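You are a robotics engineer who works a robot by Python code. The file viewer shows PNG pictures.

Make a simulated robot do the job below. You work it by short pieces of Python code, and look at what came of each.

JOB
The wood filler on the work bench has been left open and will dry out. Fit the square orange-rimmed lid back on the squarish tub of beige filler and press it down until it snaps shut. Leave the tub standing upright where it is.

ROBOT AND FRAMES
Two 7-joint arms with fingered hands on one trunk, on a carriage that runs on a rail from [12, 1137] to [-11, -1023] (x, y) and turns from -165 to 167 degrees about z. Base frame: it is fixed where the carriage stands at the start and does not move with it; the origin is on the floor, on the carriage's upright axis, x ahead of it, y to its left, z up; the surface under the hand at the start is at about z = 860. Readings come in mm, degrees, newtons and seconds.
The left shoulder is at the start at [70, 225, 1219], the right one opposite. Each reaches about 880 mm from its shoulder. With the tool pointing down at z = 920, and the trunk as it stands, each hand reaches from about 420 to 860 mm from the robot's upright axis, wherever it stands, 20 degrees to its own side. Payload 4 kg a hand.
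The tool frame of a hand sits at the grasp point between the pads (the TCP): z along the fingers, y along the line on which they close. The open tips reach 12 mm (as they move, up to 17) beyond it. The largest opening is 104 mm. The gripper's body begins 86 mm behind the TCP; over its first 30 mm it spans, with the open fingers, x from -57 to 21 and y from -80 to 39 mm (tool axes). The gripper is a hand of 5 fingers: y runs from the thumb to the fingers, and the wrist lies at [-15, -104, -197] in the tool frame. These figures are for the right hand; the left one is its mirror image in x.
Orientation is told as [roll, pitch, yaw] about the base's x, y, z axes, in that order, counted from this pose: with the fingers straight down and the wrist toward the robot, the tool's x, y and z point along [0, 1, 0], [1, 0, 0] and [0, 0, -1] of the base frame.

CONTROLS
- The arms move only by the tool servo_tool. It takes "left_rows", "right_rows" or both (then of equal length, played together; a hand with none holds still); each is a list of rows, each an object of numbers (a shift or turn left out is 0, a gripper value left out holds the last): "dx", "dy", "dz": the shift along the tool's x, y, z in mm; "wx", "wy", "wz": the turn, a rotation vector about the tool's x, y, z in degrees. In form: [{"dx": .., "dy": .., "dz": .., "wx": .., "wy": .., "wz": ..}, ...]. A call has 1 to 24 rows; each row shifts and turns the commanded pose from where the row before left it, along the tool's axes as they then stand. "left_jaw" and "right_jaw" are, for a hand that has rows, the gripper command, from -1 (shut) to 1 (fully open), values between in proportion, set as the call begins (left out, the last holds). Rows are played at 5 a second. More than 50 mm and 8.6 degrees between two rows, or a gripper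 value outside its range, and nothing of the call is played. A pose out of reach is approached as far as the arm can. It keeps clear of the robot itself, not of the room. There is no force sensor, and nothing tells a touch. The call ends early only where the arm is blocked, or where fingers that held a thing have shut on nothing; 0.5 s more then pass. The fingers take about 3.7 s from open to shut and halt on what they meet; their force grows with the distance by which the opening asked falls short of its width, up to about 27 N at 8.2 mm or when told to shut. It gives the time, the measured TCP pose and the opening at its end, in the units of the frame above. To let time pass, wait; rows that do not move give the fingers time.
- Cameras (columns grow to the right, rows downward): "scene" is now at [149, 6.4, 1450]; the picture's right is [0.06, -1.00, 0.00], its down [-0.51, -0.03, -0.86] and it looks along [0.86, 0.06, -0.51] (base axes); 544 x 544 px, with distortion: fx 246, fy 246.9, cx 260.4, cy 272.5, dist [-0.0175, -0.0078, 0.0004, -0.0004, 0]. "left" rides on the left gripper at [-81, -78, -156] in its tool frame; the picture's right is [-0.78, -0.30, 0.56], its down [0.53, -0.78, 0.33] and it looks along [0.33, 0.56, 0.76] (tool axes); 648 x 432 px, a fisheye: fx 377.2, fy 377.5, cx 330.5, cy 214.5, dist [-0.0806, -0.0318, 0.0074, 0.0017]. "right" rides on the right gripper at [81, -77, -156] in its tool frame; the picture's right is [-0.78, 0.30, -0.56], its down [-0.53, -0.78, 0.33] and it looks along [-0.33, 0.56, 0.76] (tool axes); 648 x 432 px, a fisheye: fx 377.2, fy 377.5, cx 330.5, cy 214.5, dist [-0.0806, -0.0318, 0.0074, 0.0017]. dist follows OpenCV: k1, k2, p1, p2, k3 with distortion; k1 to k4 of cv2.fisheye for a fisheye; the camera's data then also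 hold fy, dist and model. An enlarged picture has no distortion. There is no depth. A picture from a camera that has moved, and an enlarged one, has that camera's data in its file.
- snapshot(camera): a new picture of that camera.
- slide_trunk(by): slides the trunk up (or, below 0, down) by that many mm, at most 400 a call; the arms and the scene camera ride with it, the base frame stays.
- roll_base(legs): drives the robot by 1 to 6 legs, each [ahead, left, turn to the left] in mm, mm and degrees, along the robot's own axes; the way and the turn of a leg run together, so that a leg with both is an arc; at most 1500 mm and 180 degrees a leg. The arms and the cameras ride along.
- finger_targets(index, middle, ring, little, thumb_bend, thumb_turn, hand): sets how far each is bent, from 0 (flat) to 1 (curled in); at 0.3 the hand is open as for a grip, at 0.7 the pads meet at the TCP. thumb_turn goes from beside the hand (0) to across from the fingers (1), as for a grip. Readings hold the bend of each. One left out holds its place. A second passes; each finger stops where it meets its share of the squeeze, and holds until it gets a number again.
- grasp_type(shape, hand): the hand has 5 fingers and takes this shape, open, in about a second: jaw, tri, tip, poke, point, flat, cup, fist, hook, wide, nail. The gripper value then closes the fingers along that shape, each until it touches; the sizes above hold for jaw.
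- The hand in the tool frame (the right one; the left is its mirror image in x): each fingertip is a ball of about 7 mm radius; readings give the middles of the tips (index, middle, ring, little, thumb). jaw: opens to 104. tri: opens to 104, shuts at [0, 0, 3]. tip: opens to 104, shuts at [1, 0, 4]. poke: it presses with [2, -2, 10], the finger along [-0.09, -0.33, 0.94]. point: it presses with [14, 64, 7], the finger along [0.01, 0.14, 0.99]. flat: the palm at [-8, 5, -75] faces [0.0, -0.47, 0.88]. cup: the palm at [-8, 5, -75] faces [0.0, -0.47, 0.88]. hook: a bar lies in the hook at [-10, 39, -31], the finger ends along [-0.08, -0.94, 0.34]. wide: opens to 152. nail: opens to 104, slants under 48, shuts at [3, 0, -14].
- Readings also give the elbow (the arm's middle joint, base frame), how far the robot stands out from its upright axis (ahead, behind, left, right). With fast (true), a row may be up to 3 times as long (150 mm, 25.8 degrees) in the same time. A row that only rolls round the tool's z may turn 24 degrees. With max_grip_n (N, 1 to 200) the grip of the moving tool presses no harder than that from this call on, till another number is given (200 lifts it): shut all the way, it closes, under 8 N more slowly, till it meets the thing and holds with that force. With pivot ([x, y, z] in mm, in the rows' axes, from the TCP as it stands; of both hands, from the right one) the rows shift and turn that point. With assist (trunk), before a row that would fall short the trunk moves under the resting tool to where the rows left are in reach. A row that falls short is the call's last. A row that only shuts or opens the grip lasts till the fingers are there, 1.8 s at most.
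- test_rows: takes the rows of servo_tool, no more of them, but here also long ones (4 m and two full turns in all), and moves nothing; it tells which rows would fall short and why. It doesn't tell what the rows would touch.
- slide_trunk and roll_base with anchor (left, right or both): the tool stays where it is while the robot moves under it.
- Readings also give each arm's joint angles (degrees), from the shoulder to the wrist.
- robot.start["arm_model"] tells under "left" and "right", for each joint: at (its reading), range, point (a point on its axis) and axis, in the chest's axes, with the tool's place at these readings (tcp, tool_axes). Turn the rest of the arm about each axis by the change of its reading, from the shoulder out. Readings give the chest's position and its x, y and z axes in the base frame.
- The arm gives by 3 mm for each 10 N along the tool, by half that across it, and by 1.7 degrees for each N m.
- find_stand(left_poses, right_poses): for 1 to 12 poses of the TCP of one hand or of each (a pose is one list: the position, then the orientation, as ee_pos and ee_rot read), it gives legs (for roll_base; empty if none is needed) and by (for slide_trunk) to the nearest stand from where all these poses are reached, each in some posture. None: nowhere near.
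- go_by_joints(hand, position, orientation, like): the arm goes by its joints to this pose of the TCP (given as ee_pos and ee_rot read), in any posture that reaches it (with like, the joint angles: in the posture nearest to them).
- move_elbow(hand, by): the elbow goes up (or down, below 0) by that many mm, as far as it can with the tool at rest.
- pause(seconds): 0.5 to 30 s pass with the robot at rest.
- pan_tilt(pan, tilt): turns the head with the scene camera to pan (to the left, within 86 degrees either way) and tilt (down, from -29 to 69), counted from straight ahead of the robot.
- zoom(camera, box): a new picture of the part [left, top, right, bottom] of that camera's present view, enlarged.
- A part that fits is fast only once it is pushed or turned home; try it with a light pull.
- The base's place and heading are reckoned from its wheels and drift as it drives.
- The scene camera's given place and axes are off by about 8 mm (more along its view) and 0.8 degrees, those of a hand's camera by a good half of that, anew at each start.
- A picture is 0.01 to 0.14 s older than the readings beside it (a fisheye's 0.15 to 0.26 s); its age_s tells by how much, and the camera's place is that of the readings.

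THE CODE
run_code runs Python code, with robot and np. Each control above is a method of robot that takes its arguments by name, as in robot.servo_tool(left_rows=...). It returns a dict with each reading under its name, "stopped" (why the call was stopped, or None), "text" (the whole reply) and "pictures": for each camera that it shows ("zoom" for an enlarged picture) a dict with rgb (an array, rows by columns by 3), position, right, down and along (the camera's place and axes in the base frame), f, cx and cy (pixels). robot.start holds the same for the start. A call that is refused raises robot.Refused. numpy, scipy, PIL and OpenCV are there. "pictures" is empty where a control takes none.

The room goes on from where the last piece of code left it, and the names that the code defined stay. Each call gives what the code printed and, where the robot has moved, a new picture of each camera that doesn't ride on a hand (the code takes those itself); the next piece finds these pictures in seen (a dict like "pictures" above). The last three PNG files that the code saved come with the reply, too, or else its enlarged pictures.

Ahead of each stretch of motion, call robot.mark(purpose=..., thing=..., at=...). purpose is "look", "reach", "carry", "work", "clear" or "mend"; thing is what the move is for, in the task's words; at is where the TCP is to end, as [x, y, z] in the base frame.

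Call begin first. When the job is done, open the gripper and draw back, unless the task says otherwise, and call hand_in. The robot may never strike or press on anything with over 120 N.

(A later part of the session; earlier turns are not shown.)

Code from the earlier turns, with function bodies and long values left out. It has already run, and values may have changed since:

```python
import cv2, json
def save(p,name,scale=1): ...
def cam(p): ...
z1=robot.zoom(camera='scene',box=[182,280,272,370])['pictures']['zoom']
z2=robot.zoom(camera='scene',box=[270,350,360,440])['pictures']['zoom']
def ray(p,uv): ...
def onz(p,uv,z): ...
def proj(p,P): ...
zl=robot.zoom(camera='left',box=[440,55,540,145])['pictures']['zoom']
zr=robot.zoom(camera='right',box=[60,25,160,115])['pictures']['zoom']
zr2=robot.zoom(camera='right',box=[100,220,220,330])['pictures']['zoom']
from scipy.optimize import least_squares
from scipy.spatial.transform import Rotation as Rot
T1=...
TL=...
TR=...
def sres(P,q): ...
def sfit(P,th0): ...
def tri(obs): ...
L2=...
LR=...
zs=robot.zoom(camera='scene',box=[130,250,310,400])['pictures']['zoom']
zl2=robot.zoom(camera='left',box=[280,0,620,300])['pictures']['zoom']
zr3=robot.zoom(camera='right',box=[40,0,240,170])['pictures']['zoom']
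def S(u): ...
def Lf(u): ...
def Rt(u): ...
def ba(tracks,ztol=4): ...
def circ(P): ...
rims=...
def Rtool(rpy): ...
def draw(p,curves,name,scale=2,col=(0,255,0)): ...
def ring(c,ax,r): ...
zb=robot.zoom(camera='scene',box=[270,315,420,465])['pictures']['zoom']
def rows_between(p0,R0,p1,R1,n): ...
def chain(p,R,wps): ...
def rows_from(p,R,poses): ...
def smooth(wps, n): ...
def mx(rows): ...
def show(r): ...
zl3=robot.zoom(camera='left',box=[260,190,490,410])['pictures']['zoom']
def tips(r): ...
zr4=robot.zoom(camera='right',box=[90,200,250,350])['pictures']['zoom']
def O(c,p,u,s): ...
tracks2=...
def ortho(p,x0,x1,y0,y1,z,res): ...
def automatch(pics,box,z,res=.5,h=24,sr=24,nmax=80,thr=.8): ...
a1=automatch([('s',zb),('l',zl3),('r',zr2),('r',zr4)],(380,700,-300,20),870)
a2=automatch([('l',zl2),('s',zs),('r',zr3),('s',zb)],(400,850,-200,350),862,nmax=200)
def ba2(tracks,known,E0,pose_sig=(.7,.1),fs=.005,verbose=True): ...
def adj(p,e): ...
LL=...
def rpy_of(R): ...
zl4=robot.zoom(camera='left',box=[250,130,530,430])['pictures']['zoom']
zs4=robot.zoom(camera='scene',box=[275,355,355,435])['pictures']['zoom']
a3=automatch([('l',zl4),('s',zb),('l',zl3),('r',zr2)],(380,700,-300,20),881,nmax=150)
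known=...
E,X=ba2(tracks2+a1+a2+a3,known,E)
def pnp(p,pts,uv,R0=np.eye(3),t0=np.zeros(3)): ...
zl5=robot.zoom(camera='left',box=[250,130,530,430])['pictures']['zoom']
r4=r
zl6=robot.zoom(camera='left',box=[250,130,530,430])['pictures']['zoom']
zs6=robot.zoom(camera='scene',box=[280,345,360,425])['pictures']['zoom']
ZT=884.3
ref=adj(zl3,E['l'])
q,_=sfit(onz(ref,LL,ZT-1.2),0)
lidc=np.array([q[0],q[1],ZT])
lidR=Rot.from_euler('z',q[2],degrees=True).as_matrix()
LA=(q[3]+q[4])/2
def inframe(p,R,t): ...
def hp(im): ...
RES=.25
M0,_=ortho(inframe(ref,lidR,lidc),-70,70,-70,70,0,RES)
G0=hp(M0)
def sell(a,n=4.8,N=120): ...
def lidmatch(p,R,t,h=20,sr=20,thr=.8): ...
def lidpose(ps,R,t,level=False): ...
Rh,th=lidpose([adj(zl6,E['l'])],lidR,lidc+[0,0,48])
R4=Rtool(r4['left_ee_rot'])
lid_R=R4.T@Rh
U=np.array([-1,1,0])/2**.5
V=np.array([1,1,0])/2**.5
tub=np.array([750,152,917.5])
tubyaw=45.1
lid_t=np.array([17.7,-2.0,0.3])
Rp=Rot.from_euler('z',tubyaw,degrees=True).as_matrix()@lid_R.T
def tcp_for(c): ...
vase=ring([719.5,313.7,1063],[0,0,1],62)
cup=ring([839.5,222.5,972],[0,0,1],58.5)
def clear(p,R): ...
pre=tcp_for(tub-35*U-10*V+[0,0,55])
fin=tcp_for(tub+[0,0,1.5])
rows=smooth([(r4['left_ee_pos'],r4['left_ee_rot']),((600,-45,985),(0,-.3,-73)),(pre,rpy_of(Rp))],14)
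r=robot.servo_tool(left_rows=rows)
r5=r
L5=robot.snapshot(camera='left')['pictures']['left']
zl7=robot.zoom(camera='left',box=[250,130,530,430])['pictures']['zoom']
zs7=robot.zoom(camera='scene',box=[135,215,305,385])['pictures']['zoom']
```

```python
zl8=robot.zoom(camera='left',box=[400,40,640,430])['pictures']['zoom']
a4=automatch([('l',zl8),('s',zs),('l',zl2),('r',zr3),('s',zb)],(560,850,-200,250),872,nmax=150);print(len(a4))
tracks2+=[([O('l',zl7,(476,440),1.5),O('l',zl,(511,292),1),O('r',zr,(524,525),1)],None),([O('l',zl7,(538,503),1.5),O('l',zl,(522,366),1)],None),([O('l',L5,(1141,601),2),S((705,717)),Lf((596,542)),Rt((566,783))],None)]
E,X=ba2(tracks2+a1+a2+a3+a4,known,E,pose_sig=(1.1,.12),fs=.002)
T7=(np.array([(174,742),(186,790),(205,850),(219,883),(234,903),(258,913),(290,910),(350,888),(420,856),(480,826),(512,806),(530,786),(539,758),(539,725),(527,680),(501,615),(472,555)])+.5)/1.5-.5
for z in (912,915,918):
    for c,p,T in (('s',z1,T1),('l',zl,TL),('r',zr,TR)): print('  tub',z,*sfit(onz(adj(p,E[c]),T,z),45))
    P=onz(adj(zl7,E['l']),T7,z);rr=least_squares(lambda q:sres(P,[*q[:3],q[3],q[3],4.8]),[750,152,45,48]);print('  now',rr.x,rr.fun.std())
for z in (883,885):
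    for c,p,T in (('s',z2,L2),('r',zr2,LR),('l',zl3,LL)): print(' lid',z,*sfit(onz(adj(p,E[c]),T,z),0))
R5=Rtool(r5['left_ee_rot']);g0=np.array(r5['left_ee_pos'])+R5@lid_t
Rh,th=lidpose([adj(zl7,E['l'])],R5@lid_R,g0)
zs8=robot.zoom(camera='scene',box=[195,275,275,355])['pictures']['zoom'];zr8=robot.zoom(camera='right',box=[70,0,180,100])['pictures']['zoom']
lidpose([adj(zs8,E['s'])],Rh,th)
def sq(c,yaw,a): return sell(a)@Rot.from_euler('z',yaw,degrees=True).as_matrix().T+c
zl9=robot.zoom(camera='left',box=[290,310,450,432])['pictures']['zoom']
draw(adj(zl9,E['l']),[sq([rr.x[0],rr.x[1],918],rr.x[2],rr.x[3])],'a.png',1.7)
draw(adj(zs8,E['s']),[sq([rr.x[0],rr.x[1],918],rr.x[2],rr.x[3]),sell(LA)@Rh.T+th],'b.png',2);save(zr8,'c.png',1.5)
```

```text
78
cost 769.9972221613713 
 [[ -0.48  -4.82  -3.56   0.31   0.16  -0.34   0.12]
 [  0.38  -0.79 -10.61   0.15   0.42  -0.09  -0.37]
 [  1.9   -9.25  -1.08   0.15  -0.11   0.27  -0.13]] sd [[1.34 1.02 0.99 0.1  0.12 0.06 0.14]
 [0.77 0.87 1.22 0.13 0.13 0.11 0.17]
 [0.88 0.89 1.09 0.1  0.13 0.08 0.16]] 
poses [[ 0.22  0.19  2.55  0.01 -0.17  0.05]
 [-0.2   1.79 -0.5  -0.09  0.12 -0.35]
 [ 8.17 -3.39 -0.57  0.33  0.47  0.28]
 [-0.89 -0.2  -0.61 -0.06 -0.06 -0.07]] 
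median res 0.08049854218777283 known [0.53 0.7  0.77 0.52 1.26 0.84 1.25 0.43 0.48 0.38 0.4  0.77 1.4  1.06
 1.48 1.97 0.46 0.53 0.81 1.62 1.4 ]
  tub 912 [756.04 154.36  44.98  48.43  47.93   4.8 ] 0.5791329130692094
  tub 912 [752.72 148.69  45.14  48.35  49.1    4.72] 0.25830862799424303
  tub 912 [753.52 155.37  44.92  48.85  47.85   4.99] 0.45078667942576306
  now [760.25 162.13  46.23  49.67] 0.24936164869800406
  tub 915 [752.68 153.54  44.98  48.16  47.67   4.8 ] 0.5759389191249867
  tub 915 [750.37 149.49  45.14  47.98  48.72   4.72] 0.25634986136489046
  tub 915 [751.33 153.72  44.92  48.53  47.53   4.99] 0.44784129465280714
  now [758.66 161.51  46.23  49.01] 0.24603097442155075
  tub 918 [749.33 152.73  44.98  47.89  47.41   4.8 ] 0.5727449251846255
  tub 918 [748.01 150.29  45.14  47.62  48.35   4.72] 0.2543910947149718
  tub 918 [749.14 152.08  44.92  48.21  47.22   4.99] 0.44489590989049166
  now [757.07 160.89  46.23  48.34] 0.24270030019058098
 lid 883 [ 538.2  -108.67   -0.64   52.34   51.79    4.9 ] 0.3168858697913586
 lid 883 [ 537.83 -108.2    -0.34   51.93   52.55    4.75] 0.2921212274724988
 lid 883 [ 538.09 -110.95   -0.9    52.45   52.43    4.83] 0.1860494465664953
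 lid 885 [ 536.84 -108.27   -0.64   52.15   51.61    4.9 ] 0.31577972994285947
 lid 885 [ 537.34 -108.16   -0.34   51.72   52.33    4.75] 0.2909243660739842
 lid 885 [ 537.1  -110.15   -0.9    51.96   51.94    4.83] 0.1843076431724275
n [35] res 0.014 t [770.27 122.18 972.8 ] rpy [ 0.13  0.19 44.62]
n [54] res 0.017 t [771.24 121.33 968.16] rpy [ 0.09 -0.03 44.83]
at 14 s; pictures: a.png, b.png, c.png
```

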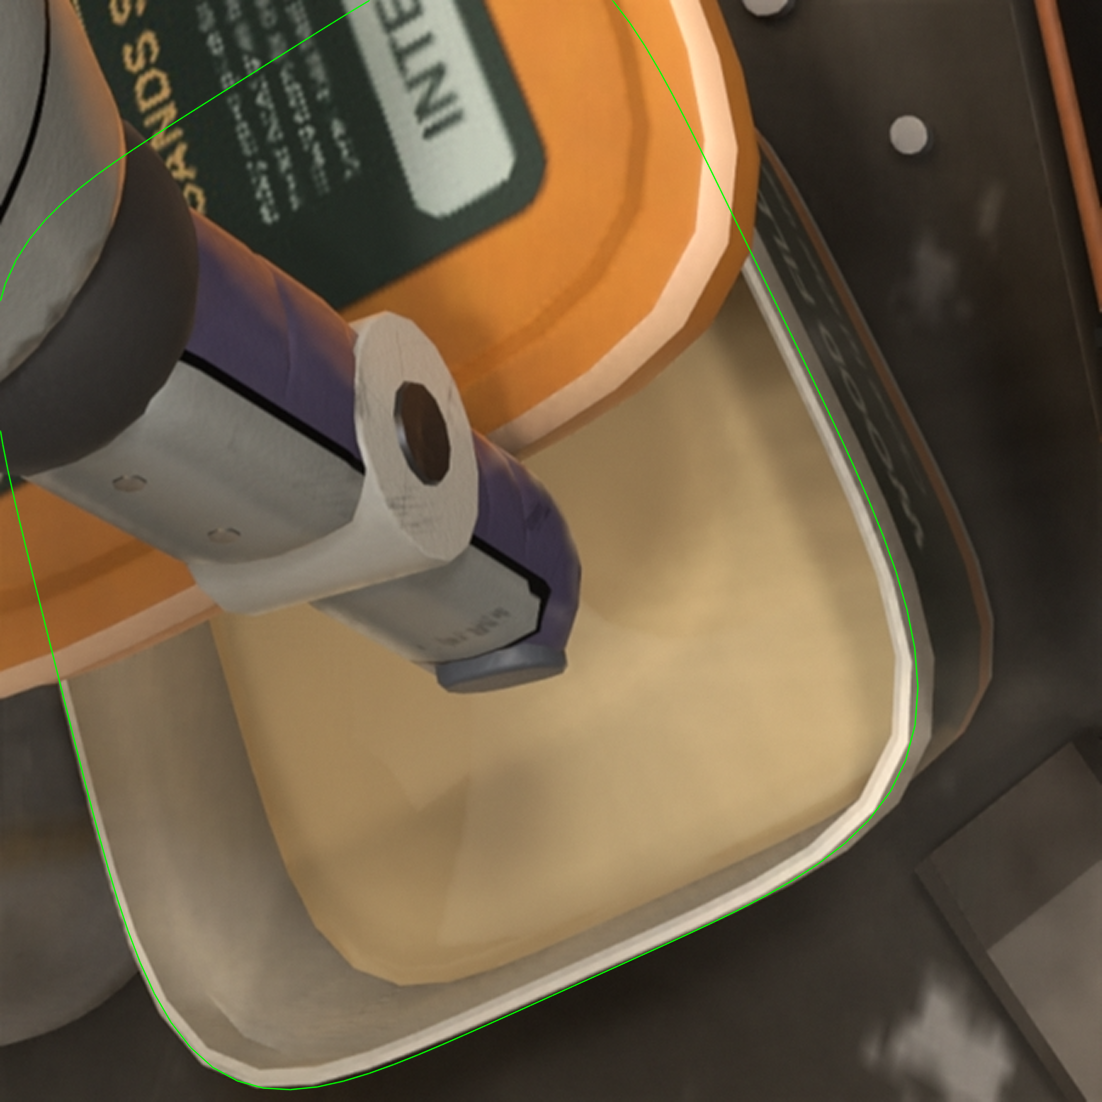

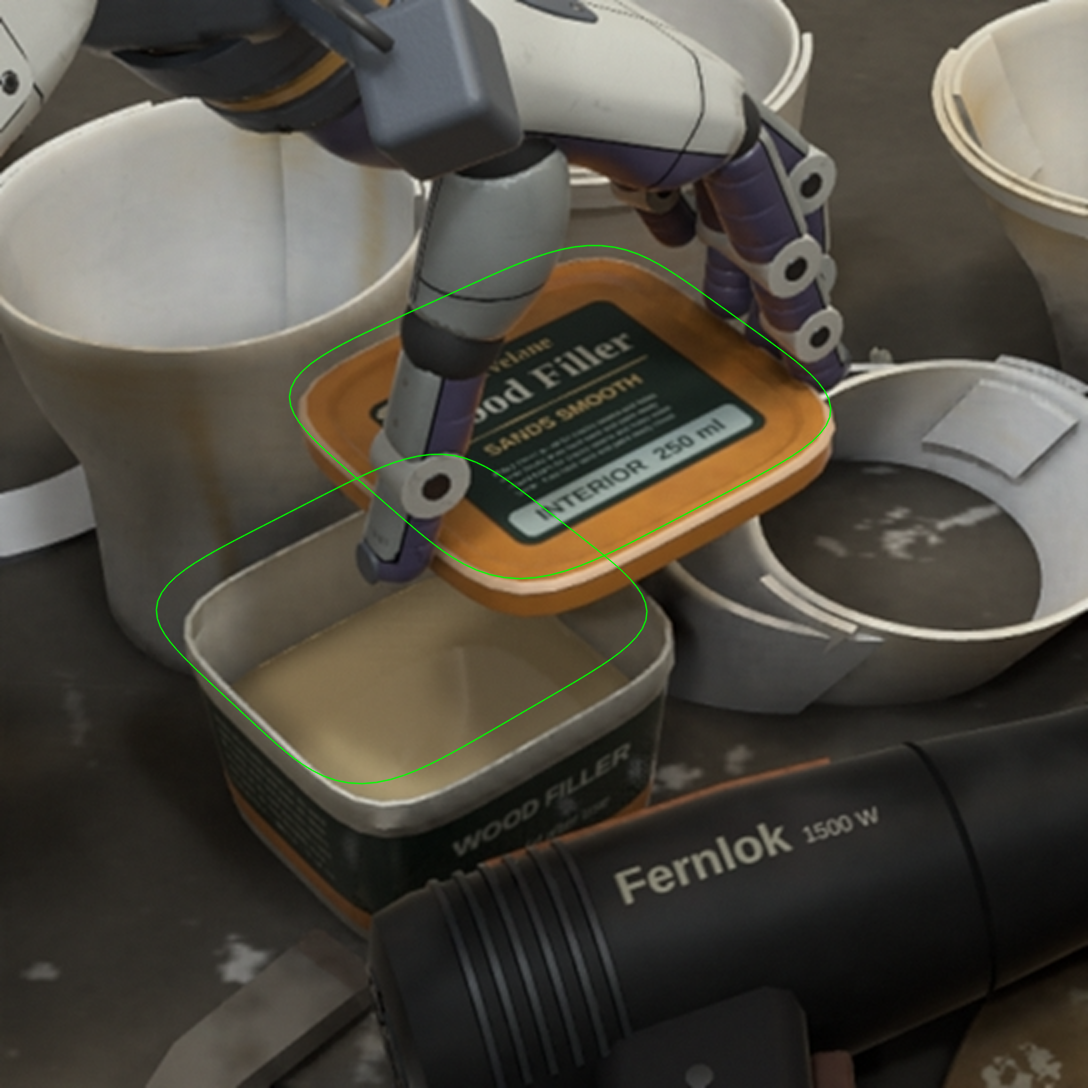

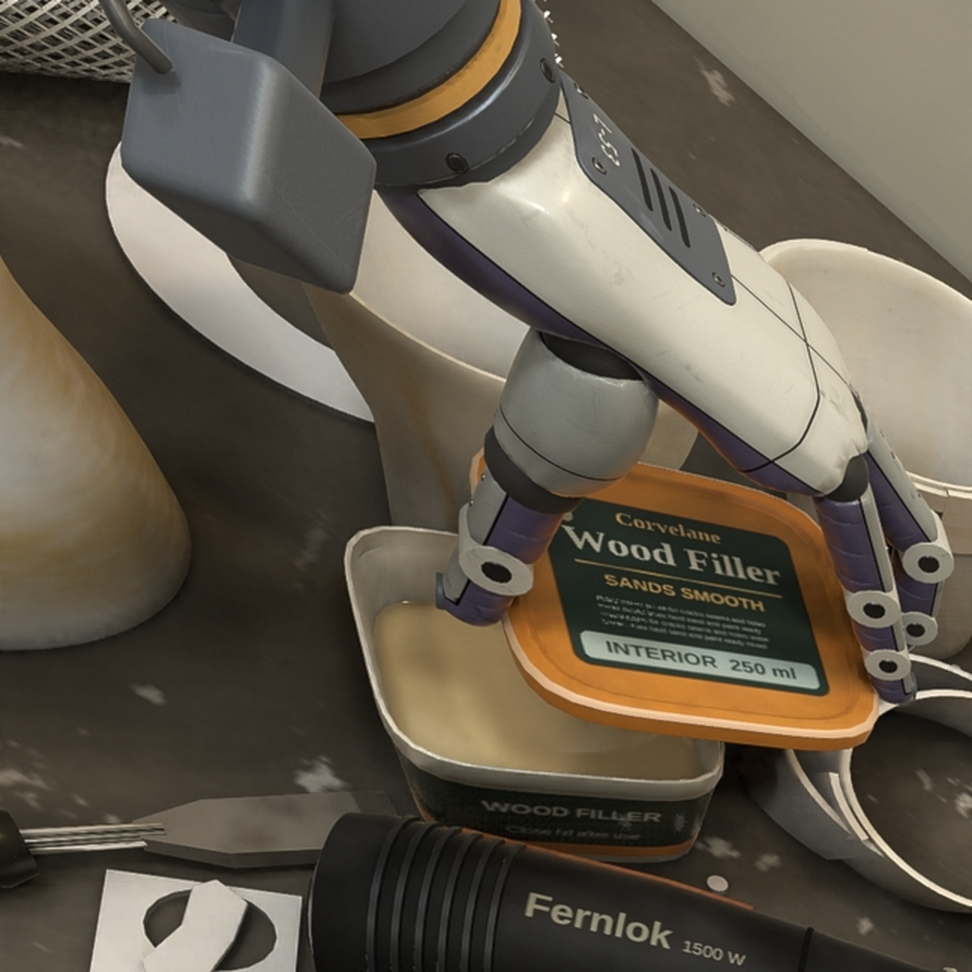

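```python
np.set_printoptions(precision=3,suppress=True)
for p in (L5,zl7,zl8,zl9,zl6,zs8,zr8): print(cam(p))
np.set_printoptions(precision=2,suppress=True)
lidpose([adj(zr8,E['r'])],Rh,th);lidpose([adj(zr8,E['r']),adj(zs8,E['s'])],Rh,th)
draw(adj(zl7,E['l']),[sell(LA)@Rh.T+th,sq([749.3,152.5,918],45,47.8)]+[[x] for x in X[len(tracks2)-3:len(tracks2)]],'a.png',1.5)
draw(adj(zr8,E['r']),[sell(LA)@Rh.T+th,sq([749.3,152.5,918],45,47.8)],'b.png',1.5)
draw(adj(L5,E['l']),[sell(LA)@Rh.T+th,sq([749.3,152.5,918],45,47.8)]+[[x] for x in X[:len(tracks2)] if x[0]>560 and x[1]<250],'c.png',2)
```

```text
{'position': array([ 647.8,  114.5, 1128.5]), 'right': array([-0.769, -0.335, -0.545]), 'down': array([-0.145,  0.921, -0.362]), 'along': array([ 0.623, -0.199, -0.756]), 'f': 377.2, 'cx': 330.5, 'cy': 214.5, 'fy': 377.5, 'dist': array([-0.081, -0.032,  0.007,  0.002]), 'model': 'fisheye', 'age_s': 0.249}
{'position': array([ 647.8,  114.5, 1128.5]), 'right': array([-0.769, -0.335, -0.545]), 'down': array([-0.145,  0.921, -0.362]), 'along': array([ 0.623, -0.199, -0.756]), 'f': 603.3, 'cx': 174.5, 'cy': 158.3, 'age_s': 0.249}
{'position': array([ 647.8,  114.5, 1128.5]), 'right': array([-0.769, -0.335, -0.545]), 'down': array([-0.145,  0.921, -0.362]), 'along': array([ 0.623, -0.199, -0.756]), 'f': 213.0, 'cx': 190.9, 'cy': 190.9, 'age_s': 0.249}
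{'position': array([ 647.8,  114.5, 1128.5]), 'right': array([-0.769, -0.335, -0.545]), 'down': array([-0.145,  0.921, -0.362]), 'along': array([ 0.623, -0.199, -0.756]), 'f': 1238.6, 'cx': 157.0, 'cy': -284.1, 'age_s': 0.249}
{'position': array([ 440.5,  -28.4, 1089.3]), 'right': array([-0.772,  0.298, -0.561]), 'down': array([ 0.543,  0.768, -0.34 ]), 'along': array([ 0.329, -0.567, -0.755]), 'f': 603.3, 'cx': 174.5, 'cy': 158.3, 'age_s': 0.222}
{'position': array([ 149.2,    6.4, 1450. ]), 'right': array([ 0.065, -0.998,  0.   ]), 'down': array([-0.506, -0.033, -0.862]), 'along': array([ 0.86 ,  0.056, -0.508]), 'f': 1666.5, 'cx': 444.5, 'cy': -15.7, 'age_s': 0.035}
{'position': array([ 411.4,  -99.9, 1366.1]), 'right': array([ 0.296, -0.776,  0.556]), 'down': array([-0.777, -0.535, -0.332]), 'along': array([ 0.555, -0.334, -0.762]), 'f': 870.1, 'cx': 1038.1, 'cy': 899.1, 'age_s': 0.18}
Traceback (most recent call last):
  File "code21", line 4, in <module>
    lidpose([adj(zr8,E['r'])],Rh,th);lidpose([adj(zr8,E['r']),adj(zs8,E['s'])],Rh,th)
    ~~~~~~~^^^^^^^^^^^^^^^^^^^^^^^^^
  File "code17", line 33, in lidpose
    r=least_squares(f,np.zeros(6),loss='soft_l1',f_scale=.1);R=Rot.from_rotvec(np.radians(r.x[3:])).as_matrix()@R;t=t+r.x[:3]
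  File "code17", line 32, in f
    return np.concatenate(out)
           ~~~~~~~~~~~~~~^^^^^
ValueError: need at least one array to concatenate
at 14 s; pictures: none, as the robot has not moved
```

```python
draw(adj(zl7,E['l']),[sell(LA)@Rh.T+th,sq([749.3,152.5,918],45,47.8)]+[[x] for x in X[len(tracks2)-3:len(tracks2)]],'a.png',1.5)
draw(adj(zr8,E['r']),[sell(LA)@Rh.T+th,sq([749.3,152.5,918],45,47.8)],'b.png',1.5)
draw(adj(L5,E['l']),[sell(LA)@Rh.T+th,sq([749.3,152.5,918],45,47.8)]+[[x] for x in X[:len(tracks2)] if x[0]>560 and x[1]<250],'c.png',2)
```

```text
at 14 s; pictures: a.png, b.png, c.png
```

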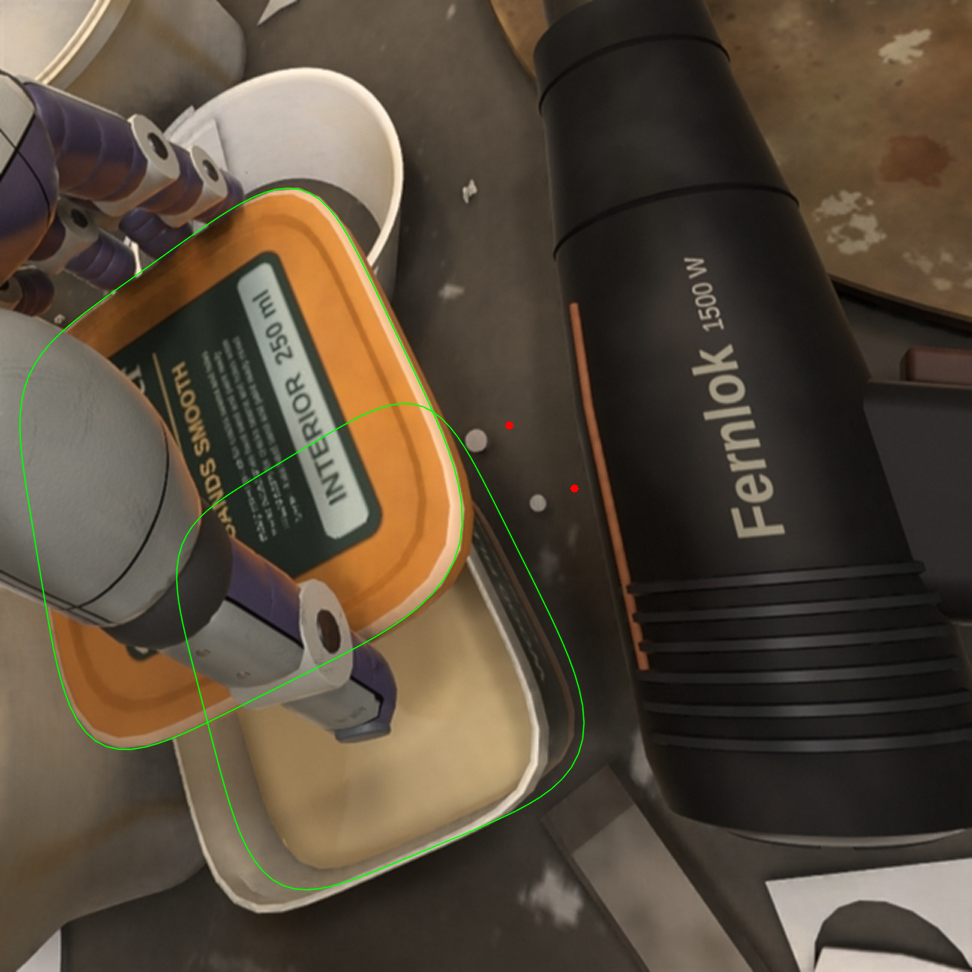

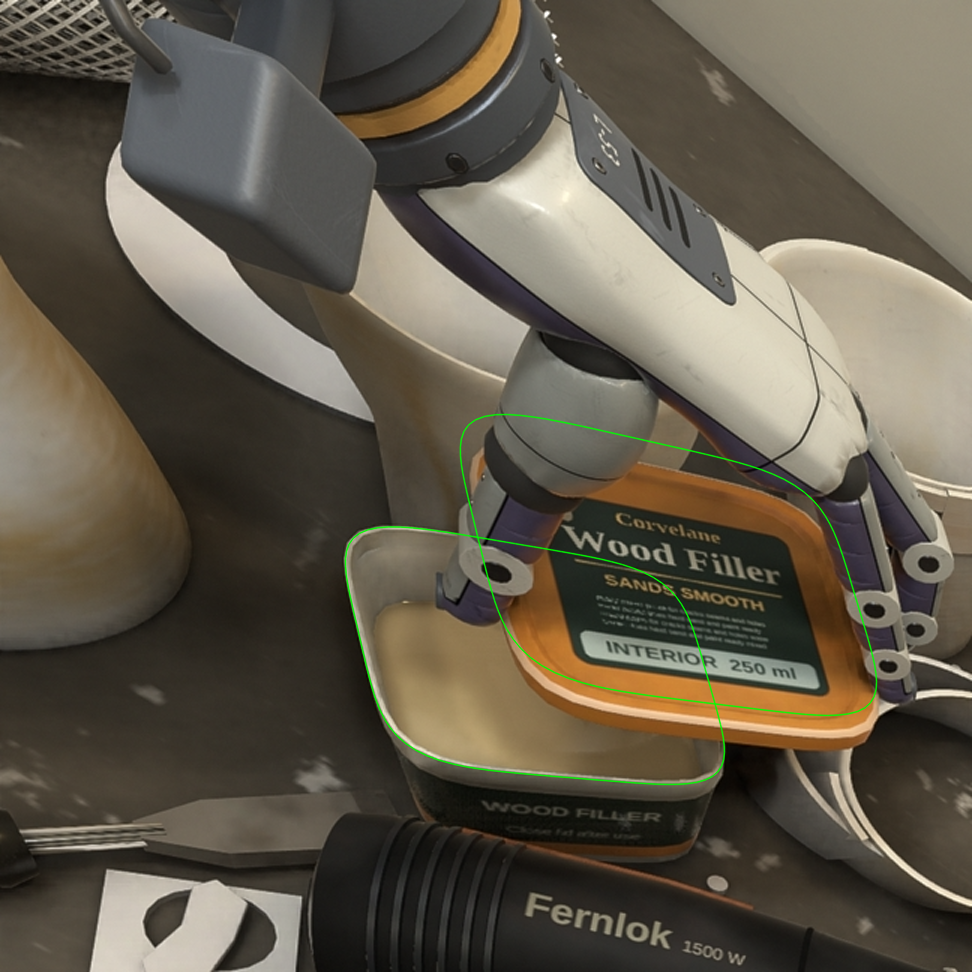

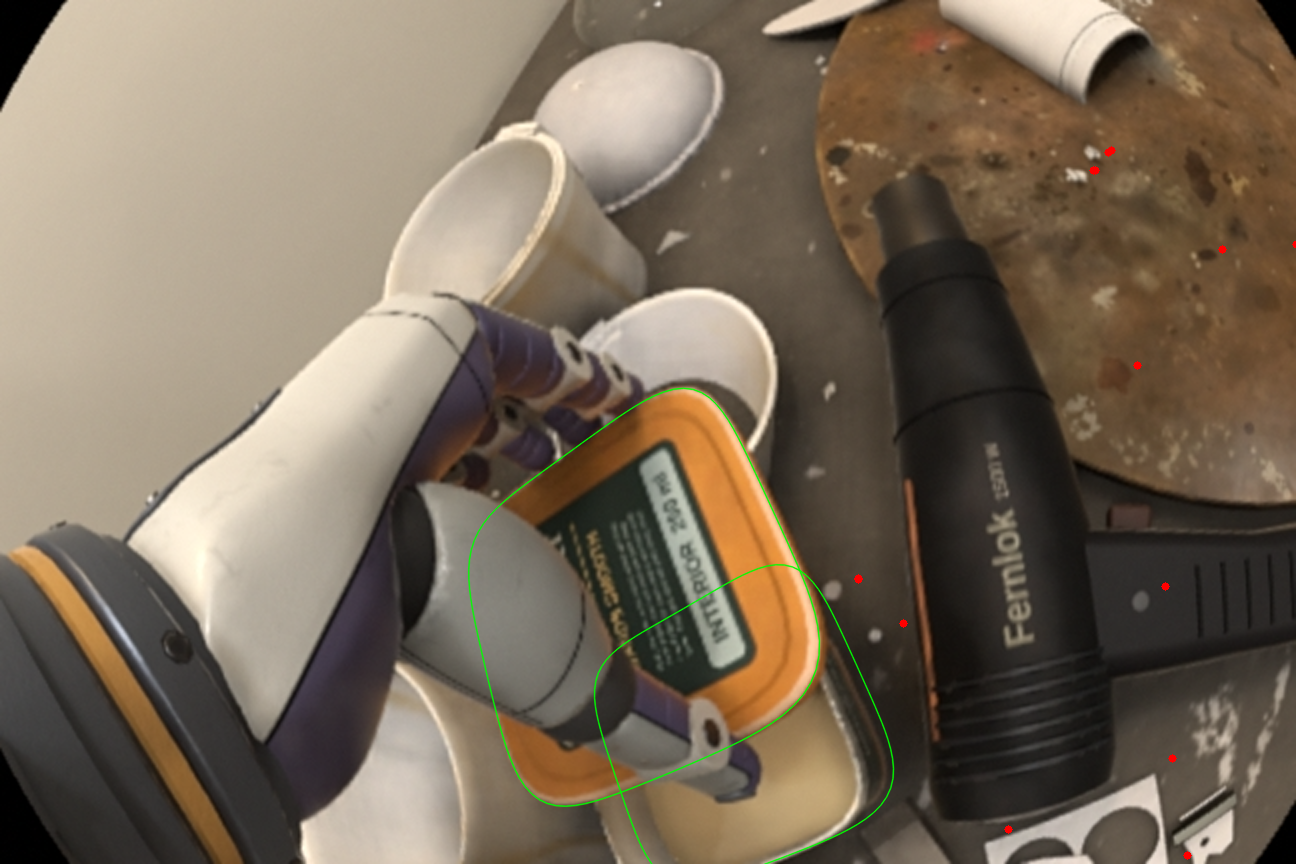

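```python
r=robot.pause(seconds=0.5);show(r);r6=r
L6=robot.snapshot(camera='left')['pictures']['left']
zl10=robot.zoom(camera='left',box=[250,130,530,430])['pictures']['zoom']
zl11=robot.zoom(camera='left',box=[290,310,450,432])['pictures']['zoom']
zl12=robot.zoom(camera='left',box=[400,20,600,260])['pictures']['zoom']
zl13=robot.zoom(camera='left',box=[420,270,620,430])['pictures']['zoom']
zs9=robot.zoom(camera='scene',box=[195,275,275,355])['pictures']['zoom'];zr9=robot.zoom(camera='right',box=[70,0,180,100])['pictures']['zoom']
ov=[sell(LA)@Rh.T+th,sq([749.3,152.5,918],45,47.8)]
draw(adj(zl10,E['l']),ov,'a.png',1.5);save(zl11,'b.png',1.5);draw(adj(zs9,E['s']),ov,'c.png',2)
```

```text
stopped None
clock 14.5
left_ee_pos [758.8, 107.5, 972.2]
left_ee_rot [-1.3, -1.3, -46.6]
left_grip_width 99.5
left_shape wide
left_bend [0.33, 0.33, 0.34, 0.38, 0.31, 0.98]
left_fingertips [[-5.4, 55.2, 3.6], [11.7, 55.3, 4.5], [28.6, 55.7, -0.5], [41.7, 50.3, -14.7], [0.0, -58.6, 1.9]]
left_joint angles [70.4, 11.7, -42.6, 41.8, 64.6, -68.0, -31.1]
left_elbow [388.4, 282.6, 1119.2]
chest position [-0.1, 1.2, 1219.4]
at 14 s; pictures: scene, a.png, b.png, c.png
```

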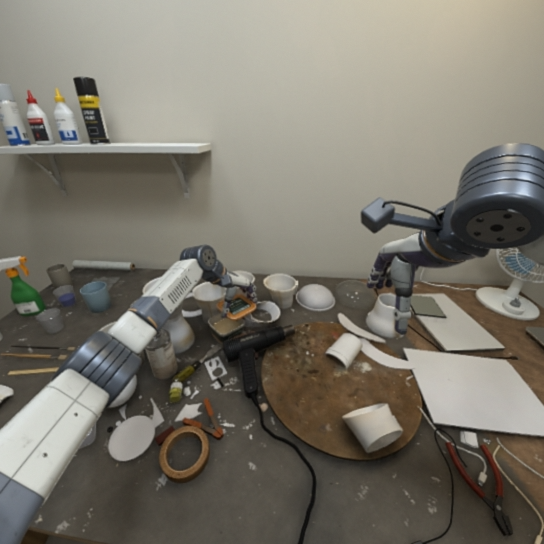

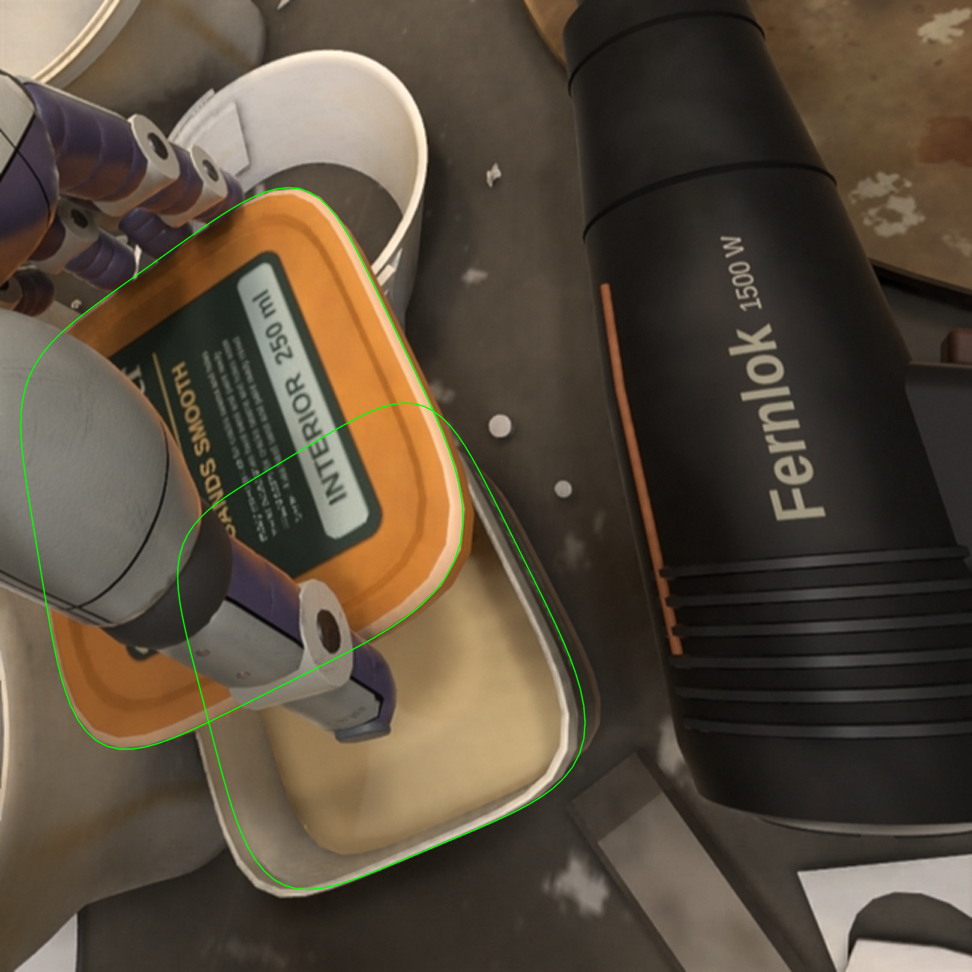

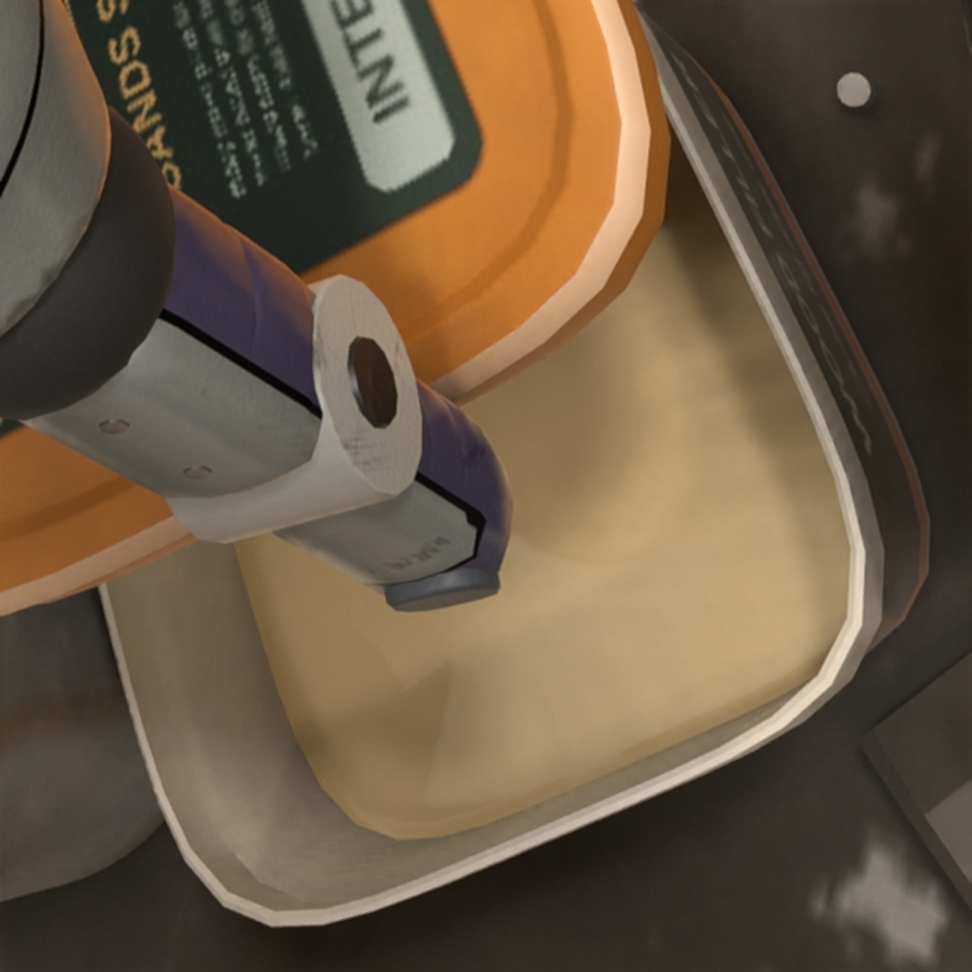

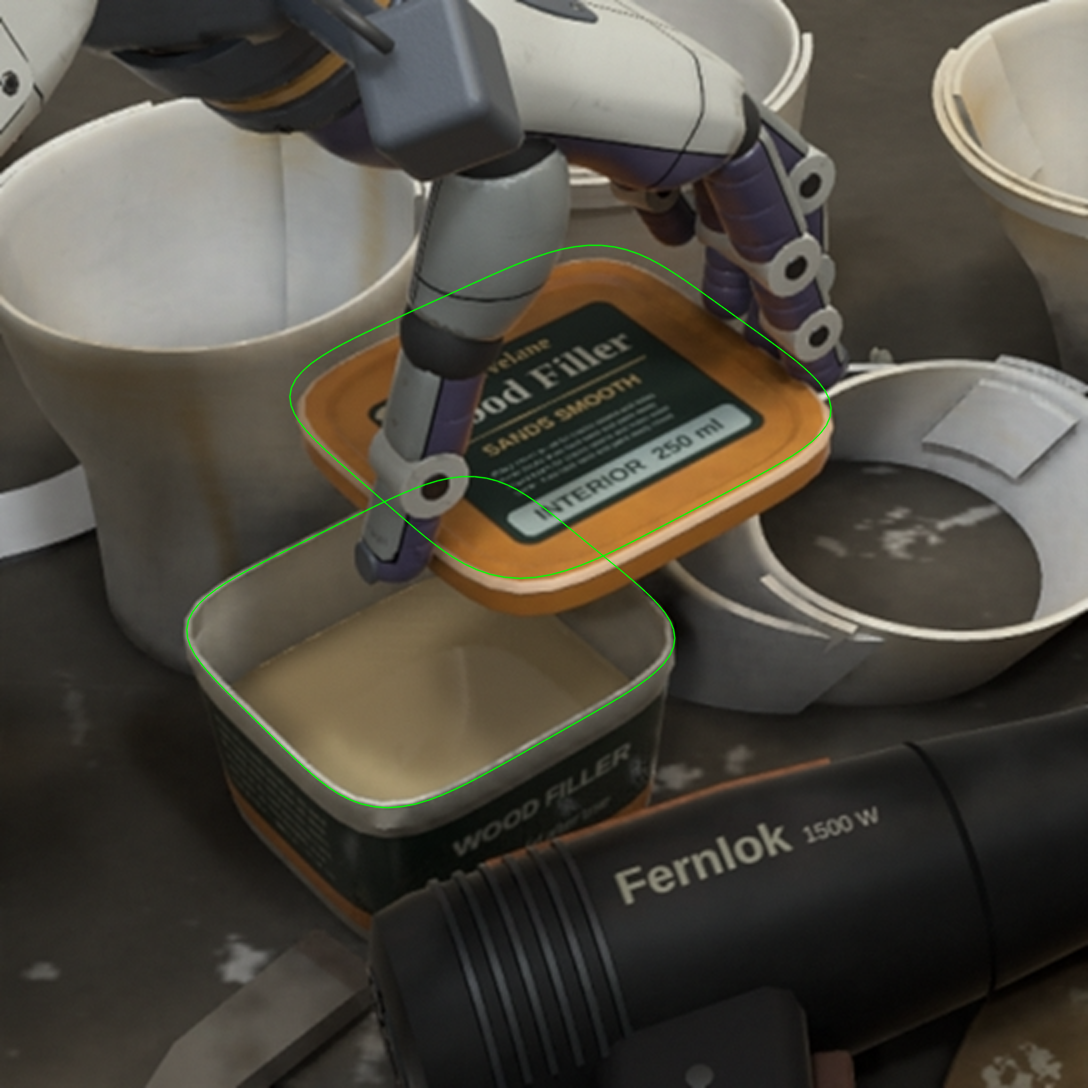

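```python
def locate(pics,guess=np.zeros(6)):
    # correction of the left camera against world points fixed by the other views
    tr=[]
    for p in pics:
        for z,box in ((880,(560,850,-230,30)),(865,(520,850,20,300))):
            try: tr+=automatch([('l',p),('s',zs),('l',zl2),('r',zr3),('s',zb),('r',zr4)],box,z,nmax=100)
            except Exception as e: pass
    tr=[t for t,_ in tr if len({c for c,_,_ in t[1:]})>=2];W=[tri([(adj(p,E[c]),u) for c,p,u in t[1:]]) for t in tr]
    ob=[(t[0],w[0]) for t,w in zip(tr,W) if max(w[1])<2.5]
    def f(e): return np.concatenate([np.cross(w-adj(adj(p,E['l']),e)['position'],ray(adj(adj(p,E['l']),e),u)[0]) for (c,p,u),w in ob])
    r=least_squares(f,guess,loss='cauchy',f_scale=.3);print('pnp',len(ob),r.x,np.median(abs(r.fun)));return r.x
e=locate([zl12,zl13,zl10])
T11=(np.array([(99,590),(120,670),(150,770),(180,855),(222,906),(273,927),(330,922),(430,897),(560,848),(690,786),(770,737),(826,686),(860,620),(863,545),(848,470),(800,350),(730,210),(675,110)])+.5)/1.5-.5
def tubfit(p,T,z):
    P=onz(p,T,z);rr=least_squares(lambda q:sres(P,[*q[:3],q[3],q[3],4.8]),[750,152,45,48]);return rr.x
def lidpose_s(ps,R,t):
    ms=[lidmatch(p,R,t,sr=32) for p in ps]
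    def f(v):
        R2=Rot.from_rotvec(np.radians(v[3:6])).as_matrix()@R
        return np.concatenate([np.cross((1+v[6])*P@R2.T+t+v[:3]-p['position'],ray(p,U)).ravel() for p,(P,U) in zip(ps,ms) if len(P)])
    r=least_squares(f,np.zeros(7),loss='soft_l1',f_scale=.5);R=Rot.from_rotvec(np.radians(r.x[3:6])).as_matrix()@R
    print('joint',[len(m[0]) for m in ms],np.median(abs(r.fun)).round(2),t+r.x[:3],Rot.from_matrix(R).as_euler('xyz',degrees=True),'half width',LA*(1+r.x[6]));return R,t+r.x[:3]
for ee in (np.zeros(6),e):
    A=lambda p:adj(adj(p,E['l']),ee)
    for z in (914,916,918,920): print(z,tubfit(A(zl11),T11,z),tubfit(adj(z1,E['s']),T1,z),tubfit(adj(zr,E['r']),TR,z))
    Ra,ta=lidpose([A(zl10)],Rh,th)
lidpose([adj(zs9,E['s'])],Ra,ta);lidpose([adj(zr9,E['r'])],Ra,ta)
lidpose_s([adj(zs9,E['s']),adj(zr9,E['r'])],Ra,ta);lidpose_s([A(zl10),adj(zs9,E['s']),adj(zr9,E['r'])],Ra,ta)
draw(A(L6),[cup,vase,sq([749.3,152.5,918],45,47.8)],'a.png',2)
```

```text
pnp 87 [ 4.56 -0.21 -0.74  0.26  0.07 -0.14] 0.12362816769663709
914 [754.6  155.98  45.62  49.36] [753.8  153.81  44.87  48.  ] [752.07 154.25  44.76  48.26]
916 [753.58 155.62  45.62  48.92] [751.56 153.26  44.87  47.82] [750.61 153.15  44.76  48.05]
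918 [752.55 155.26  45.62  48.48] [749.33 152.72  44.87  47.65] [749.15 152.06  44.76  47.84]
920 [751.53 154.89  45.62  48.03] [747.09 152.18  44.87  47.47] [747.69 150.96  44.76  47.63]
n [35] res 0.013 t [770.39 122.28 972.8 ] rpy [ 0.12  0.1  44.63]
914 [749.52 152.79  45.57  48.8 ] [753.8  153.81  44.87  48.  ] [752.07 154.25  44.76  48.26]
916 [748.5  152.44  45.57  48.36] [751.56 153.26  44.87  47.82] [750.61 153.15  44.76  48.05]
918 [747.48 152.09  45.57  47.92] [749.33 152.72  44.87  47.65] [749.15 152.06  44.76  47.84]
920 [746.46 151.74  45.57  47.47] [747.09 152.18  44.87  47.47] [747.69 150.96  44.76  47.63]
n [22] res 0.62 t [764.85 117.98 977.1 ] rpy [14.61 -3.71 49.65]
n [54] res 0.019 t [771.2  121.7  968.03] rpy [ 0.1   0.23 44.91]
n [67] res 0.009 t [770.29 121.81 967.77] rpy [ 0.34 -0.03 44.92]
joint [17, 45] 0.13 [768.6  120.86 969.74] [ 0.52  0.5  45.06] half width 52.15304284739852
joint [27, 17, 45] 0.2 [766.36 119.67 971.92] [ 0.5   0.09 44.83] half width 51.723002156261295
at 14 s; pictures: a.png
```

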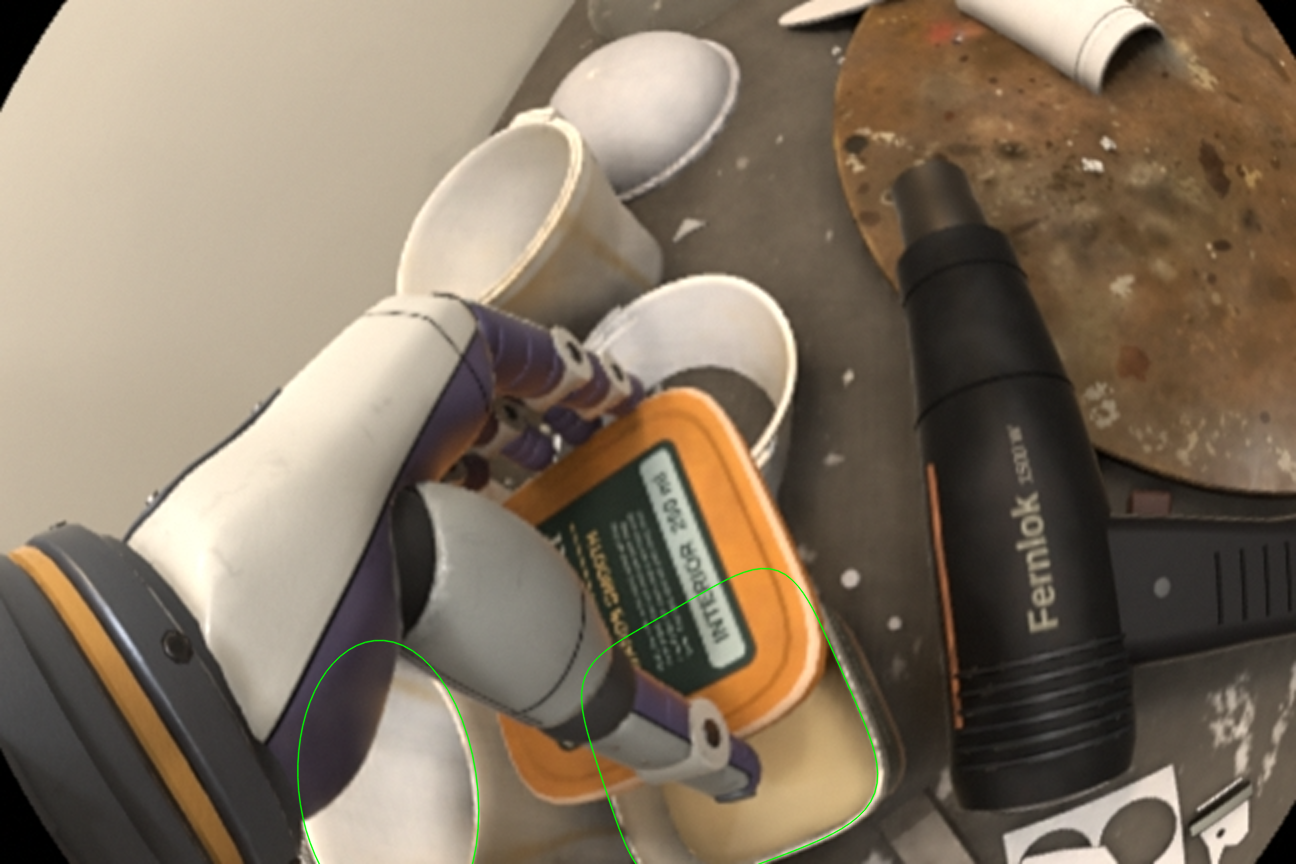

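```python
p0=np.array(r6['left_ee_pos']);o0=np.array(r6['left_ee_rot']);d=np.array([-18.7,32.2,-39]);o1=o0+[-.2,-.1,.4]
robot.mark(purpose='carry',thing='square orange-rimmed lid',at=[float(x) for x in p0+d])
r=robot.servo_tool(left_rows=smooth([(p0,o0),(p0+d*[.75,.8,.5],o1),(p0+d,o1)],7)+[{},{}]);show(r);r7=r
def look():
    return dict(l=robot.zoom(camera='left',box=[250,130,530,430])['pictures']['zoom'],l2=robot.zoom(camera='left',box=[400,20,600,260])['pictures']['zoom'],l3=robot.zoom(camera='left',box=[420,270,620,430])['pictures']['zoom'],
      s=robot.zoom(camera='scene',box=[188,285,268,365])['pictures']['zoom'],r=robot.zoom(camera='right',box=[60,15,160,115])['pictures']['zoom'])
v7=look();e=locate([v7['l2'],v7['l3'],v7['l']],e);A=lambda p:adj(adj(p,E['l']),e)
Rz=lambda a:Rot.from_euler('z',a,degrees=True).as_matrix()
Ra,ta=lidpose_s([A(v7['l']),adj(v7['s'],E['s']),adj(v7['r'],E['r'])],Rz(45.2),np.array([747.5,152,933]))
Ra,ta=lidpose_s([A(v7['l']),adj(v7['s'],E['s']),adj(v7['r'],E['r'])],Ra,ta)
save(v7['l'],'a.png',1.5);save(v7['s'],'b.png',2)
save(robot.zoom(camera='scene',box=[130,235,270,375])['pictures']['zoom'],'c.png',2)
```

```text
stopped None
clock 16.4
left_ee_pos [739.9, 138.9, 933.5]
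left_ee_rot [-1.6, -0.9, -46.2]
left_grip_width 99.5
left_shape wide
left_bend [0.33, 0.33, 0.34, 0.38, 0.3, 0.98]
left_fingertips [[-5.4, 55.2, 3.6], [11.7, 55.3, 4.5], [28.6, 55.7, -0.5], [41.7, 50.3, -14.7], [0.0, -58.6, 1.9]]
left_joint angles [64.6, 17.5, -43.5, 49.1, 66.4, -66.6, -30.5]
left_elbow [372.3, 314.3, 1088.4]
left joints allow a turn about the tool's z of [20.0, -120.0]
chest position [-0.2, 1.2, 1218.9]
pnp 84 [ 2.31 -0.21 -1.97  0.3  -0.19 -0.1 ] 0.1422554992411591
joint [35, 57, 67] 0.1 [746.73 151.43 934.47] [ 0.53  0.56 45.29] half width 51.89759822010462
joint [35, 57, 67] 0.1 [746.73 151.43 934.47] [ 0.54  0.56 45.29] half width 51.90049894801536
at 16 s; pictures: scene, a.png, b.png, c.png
```

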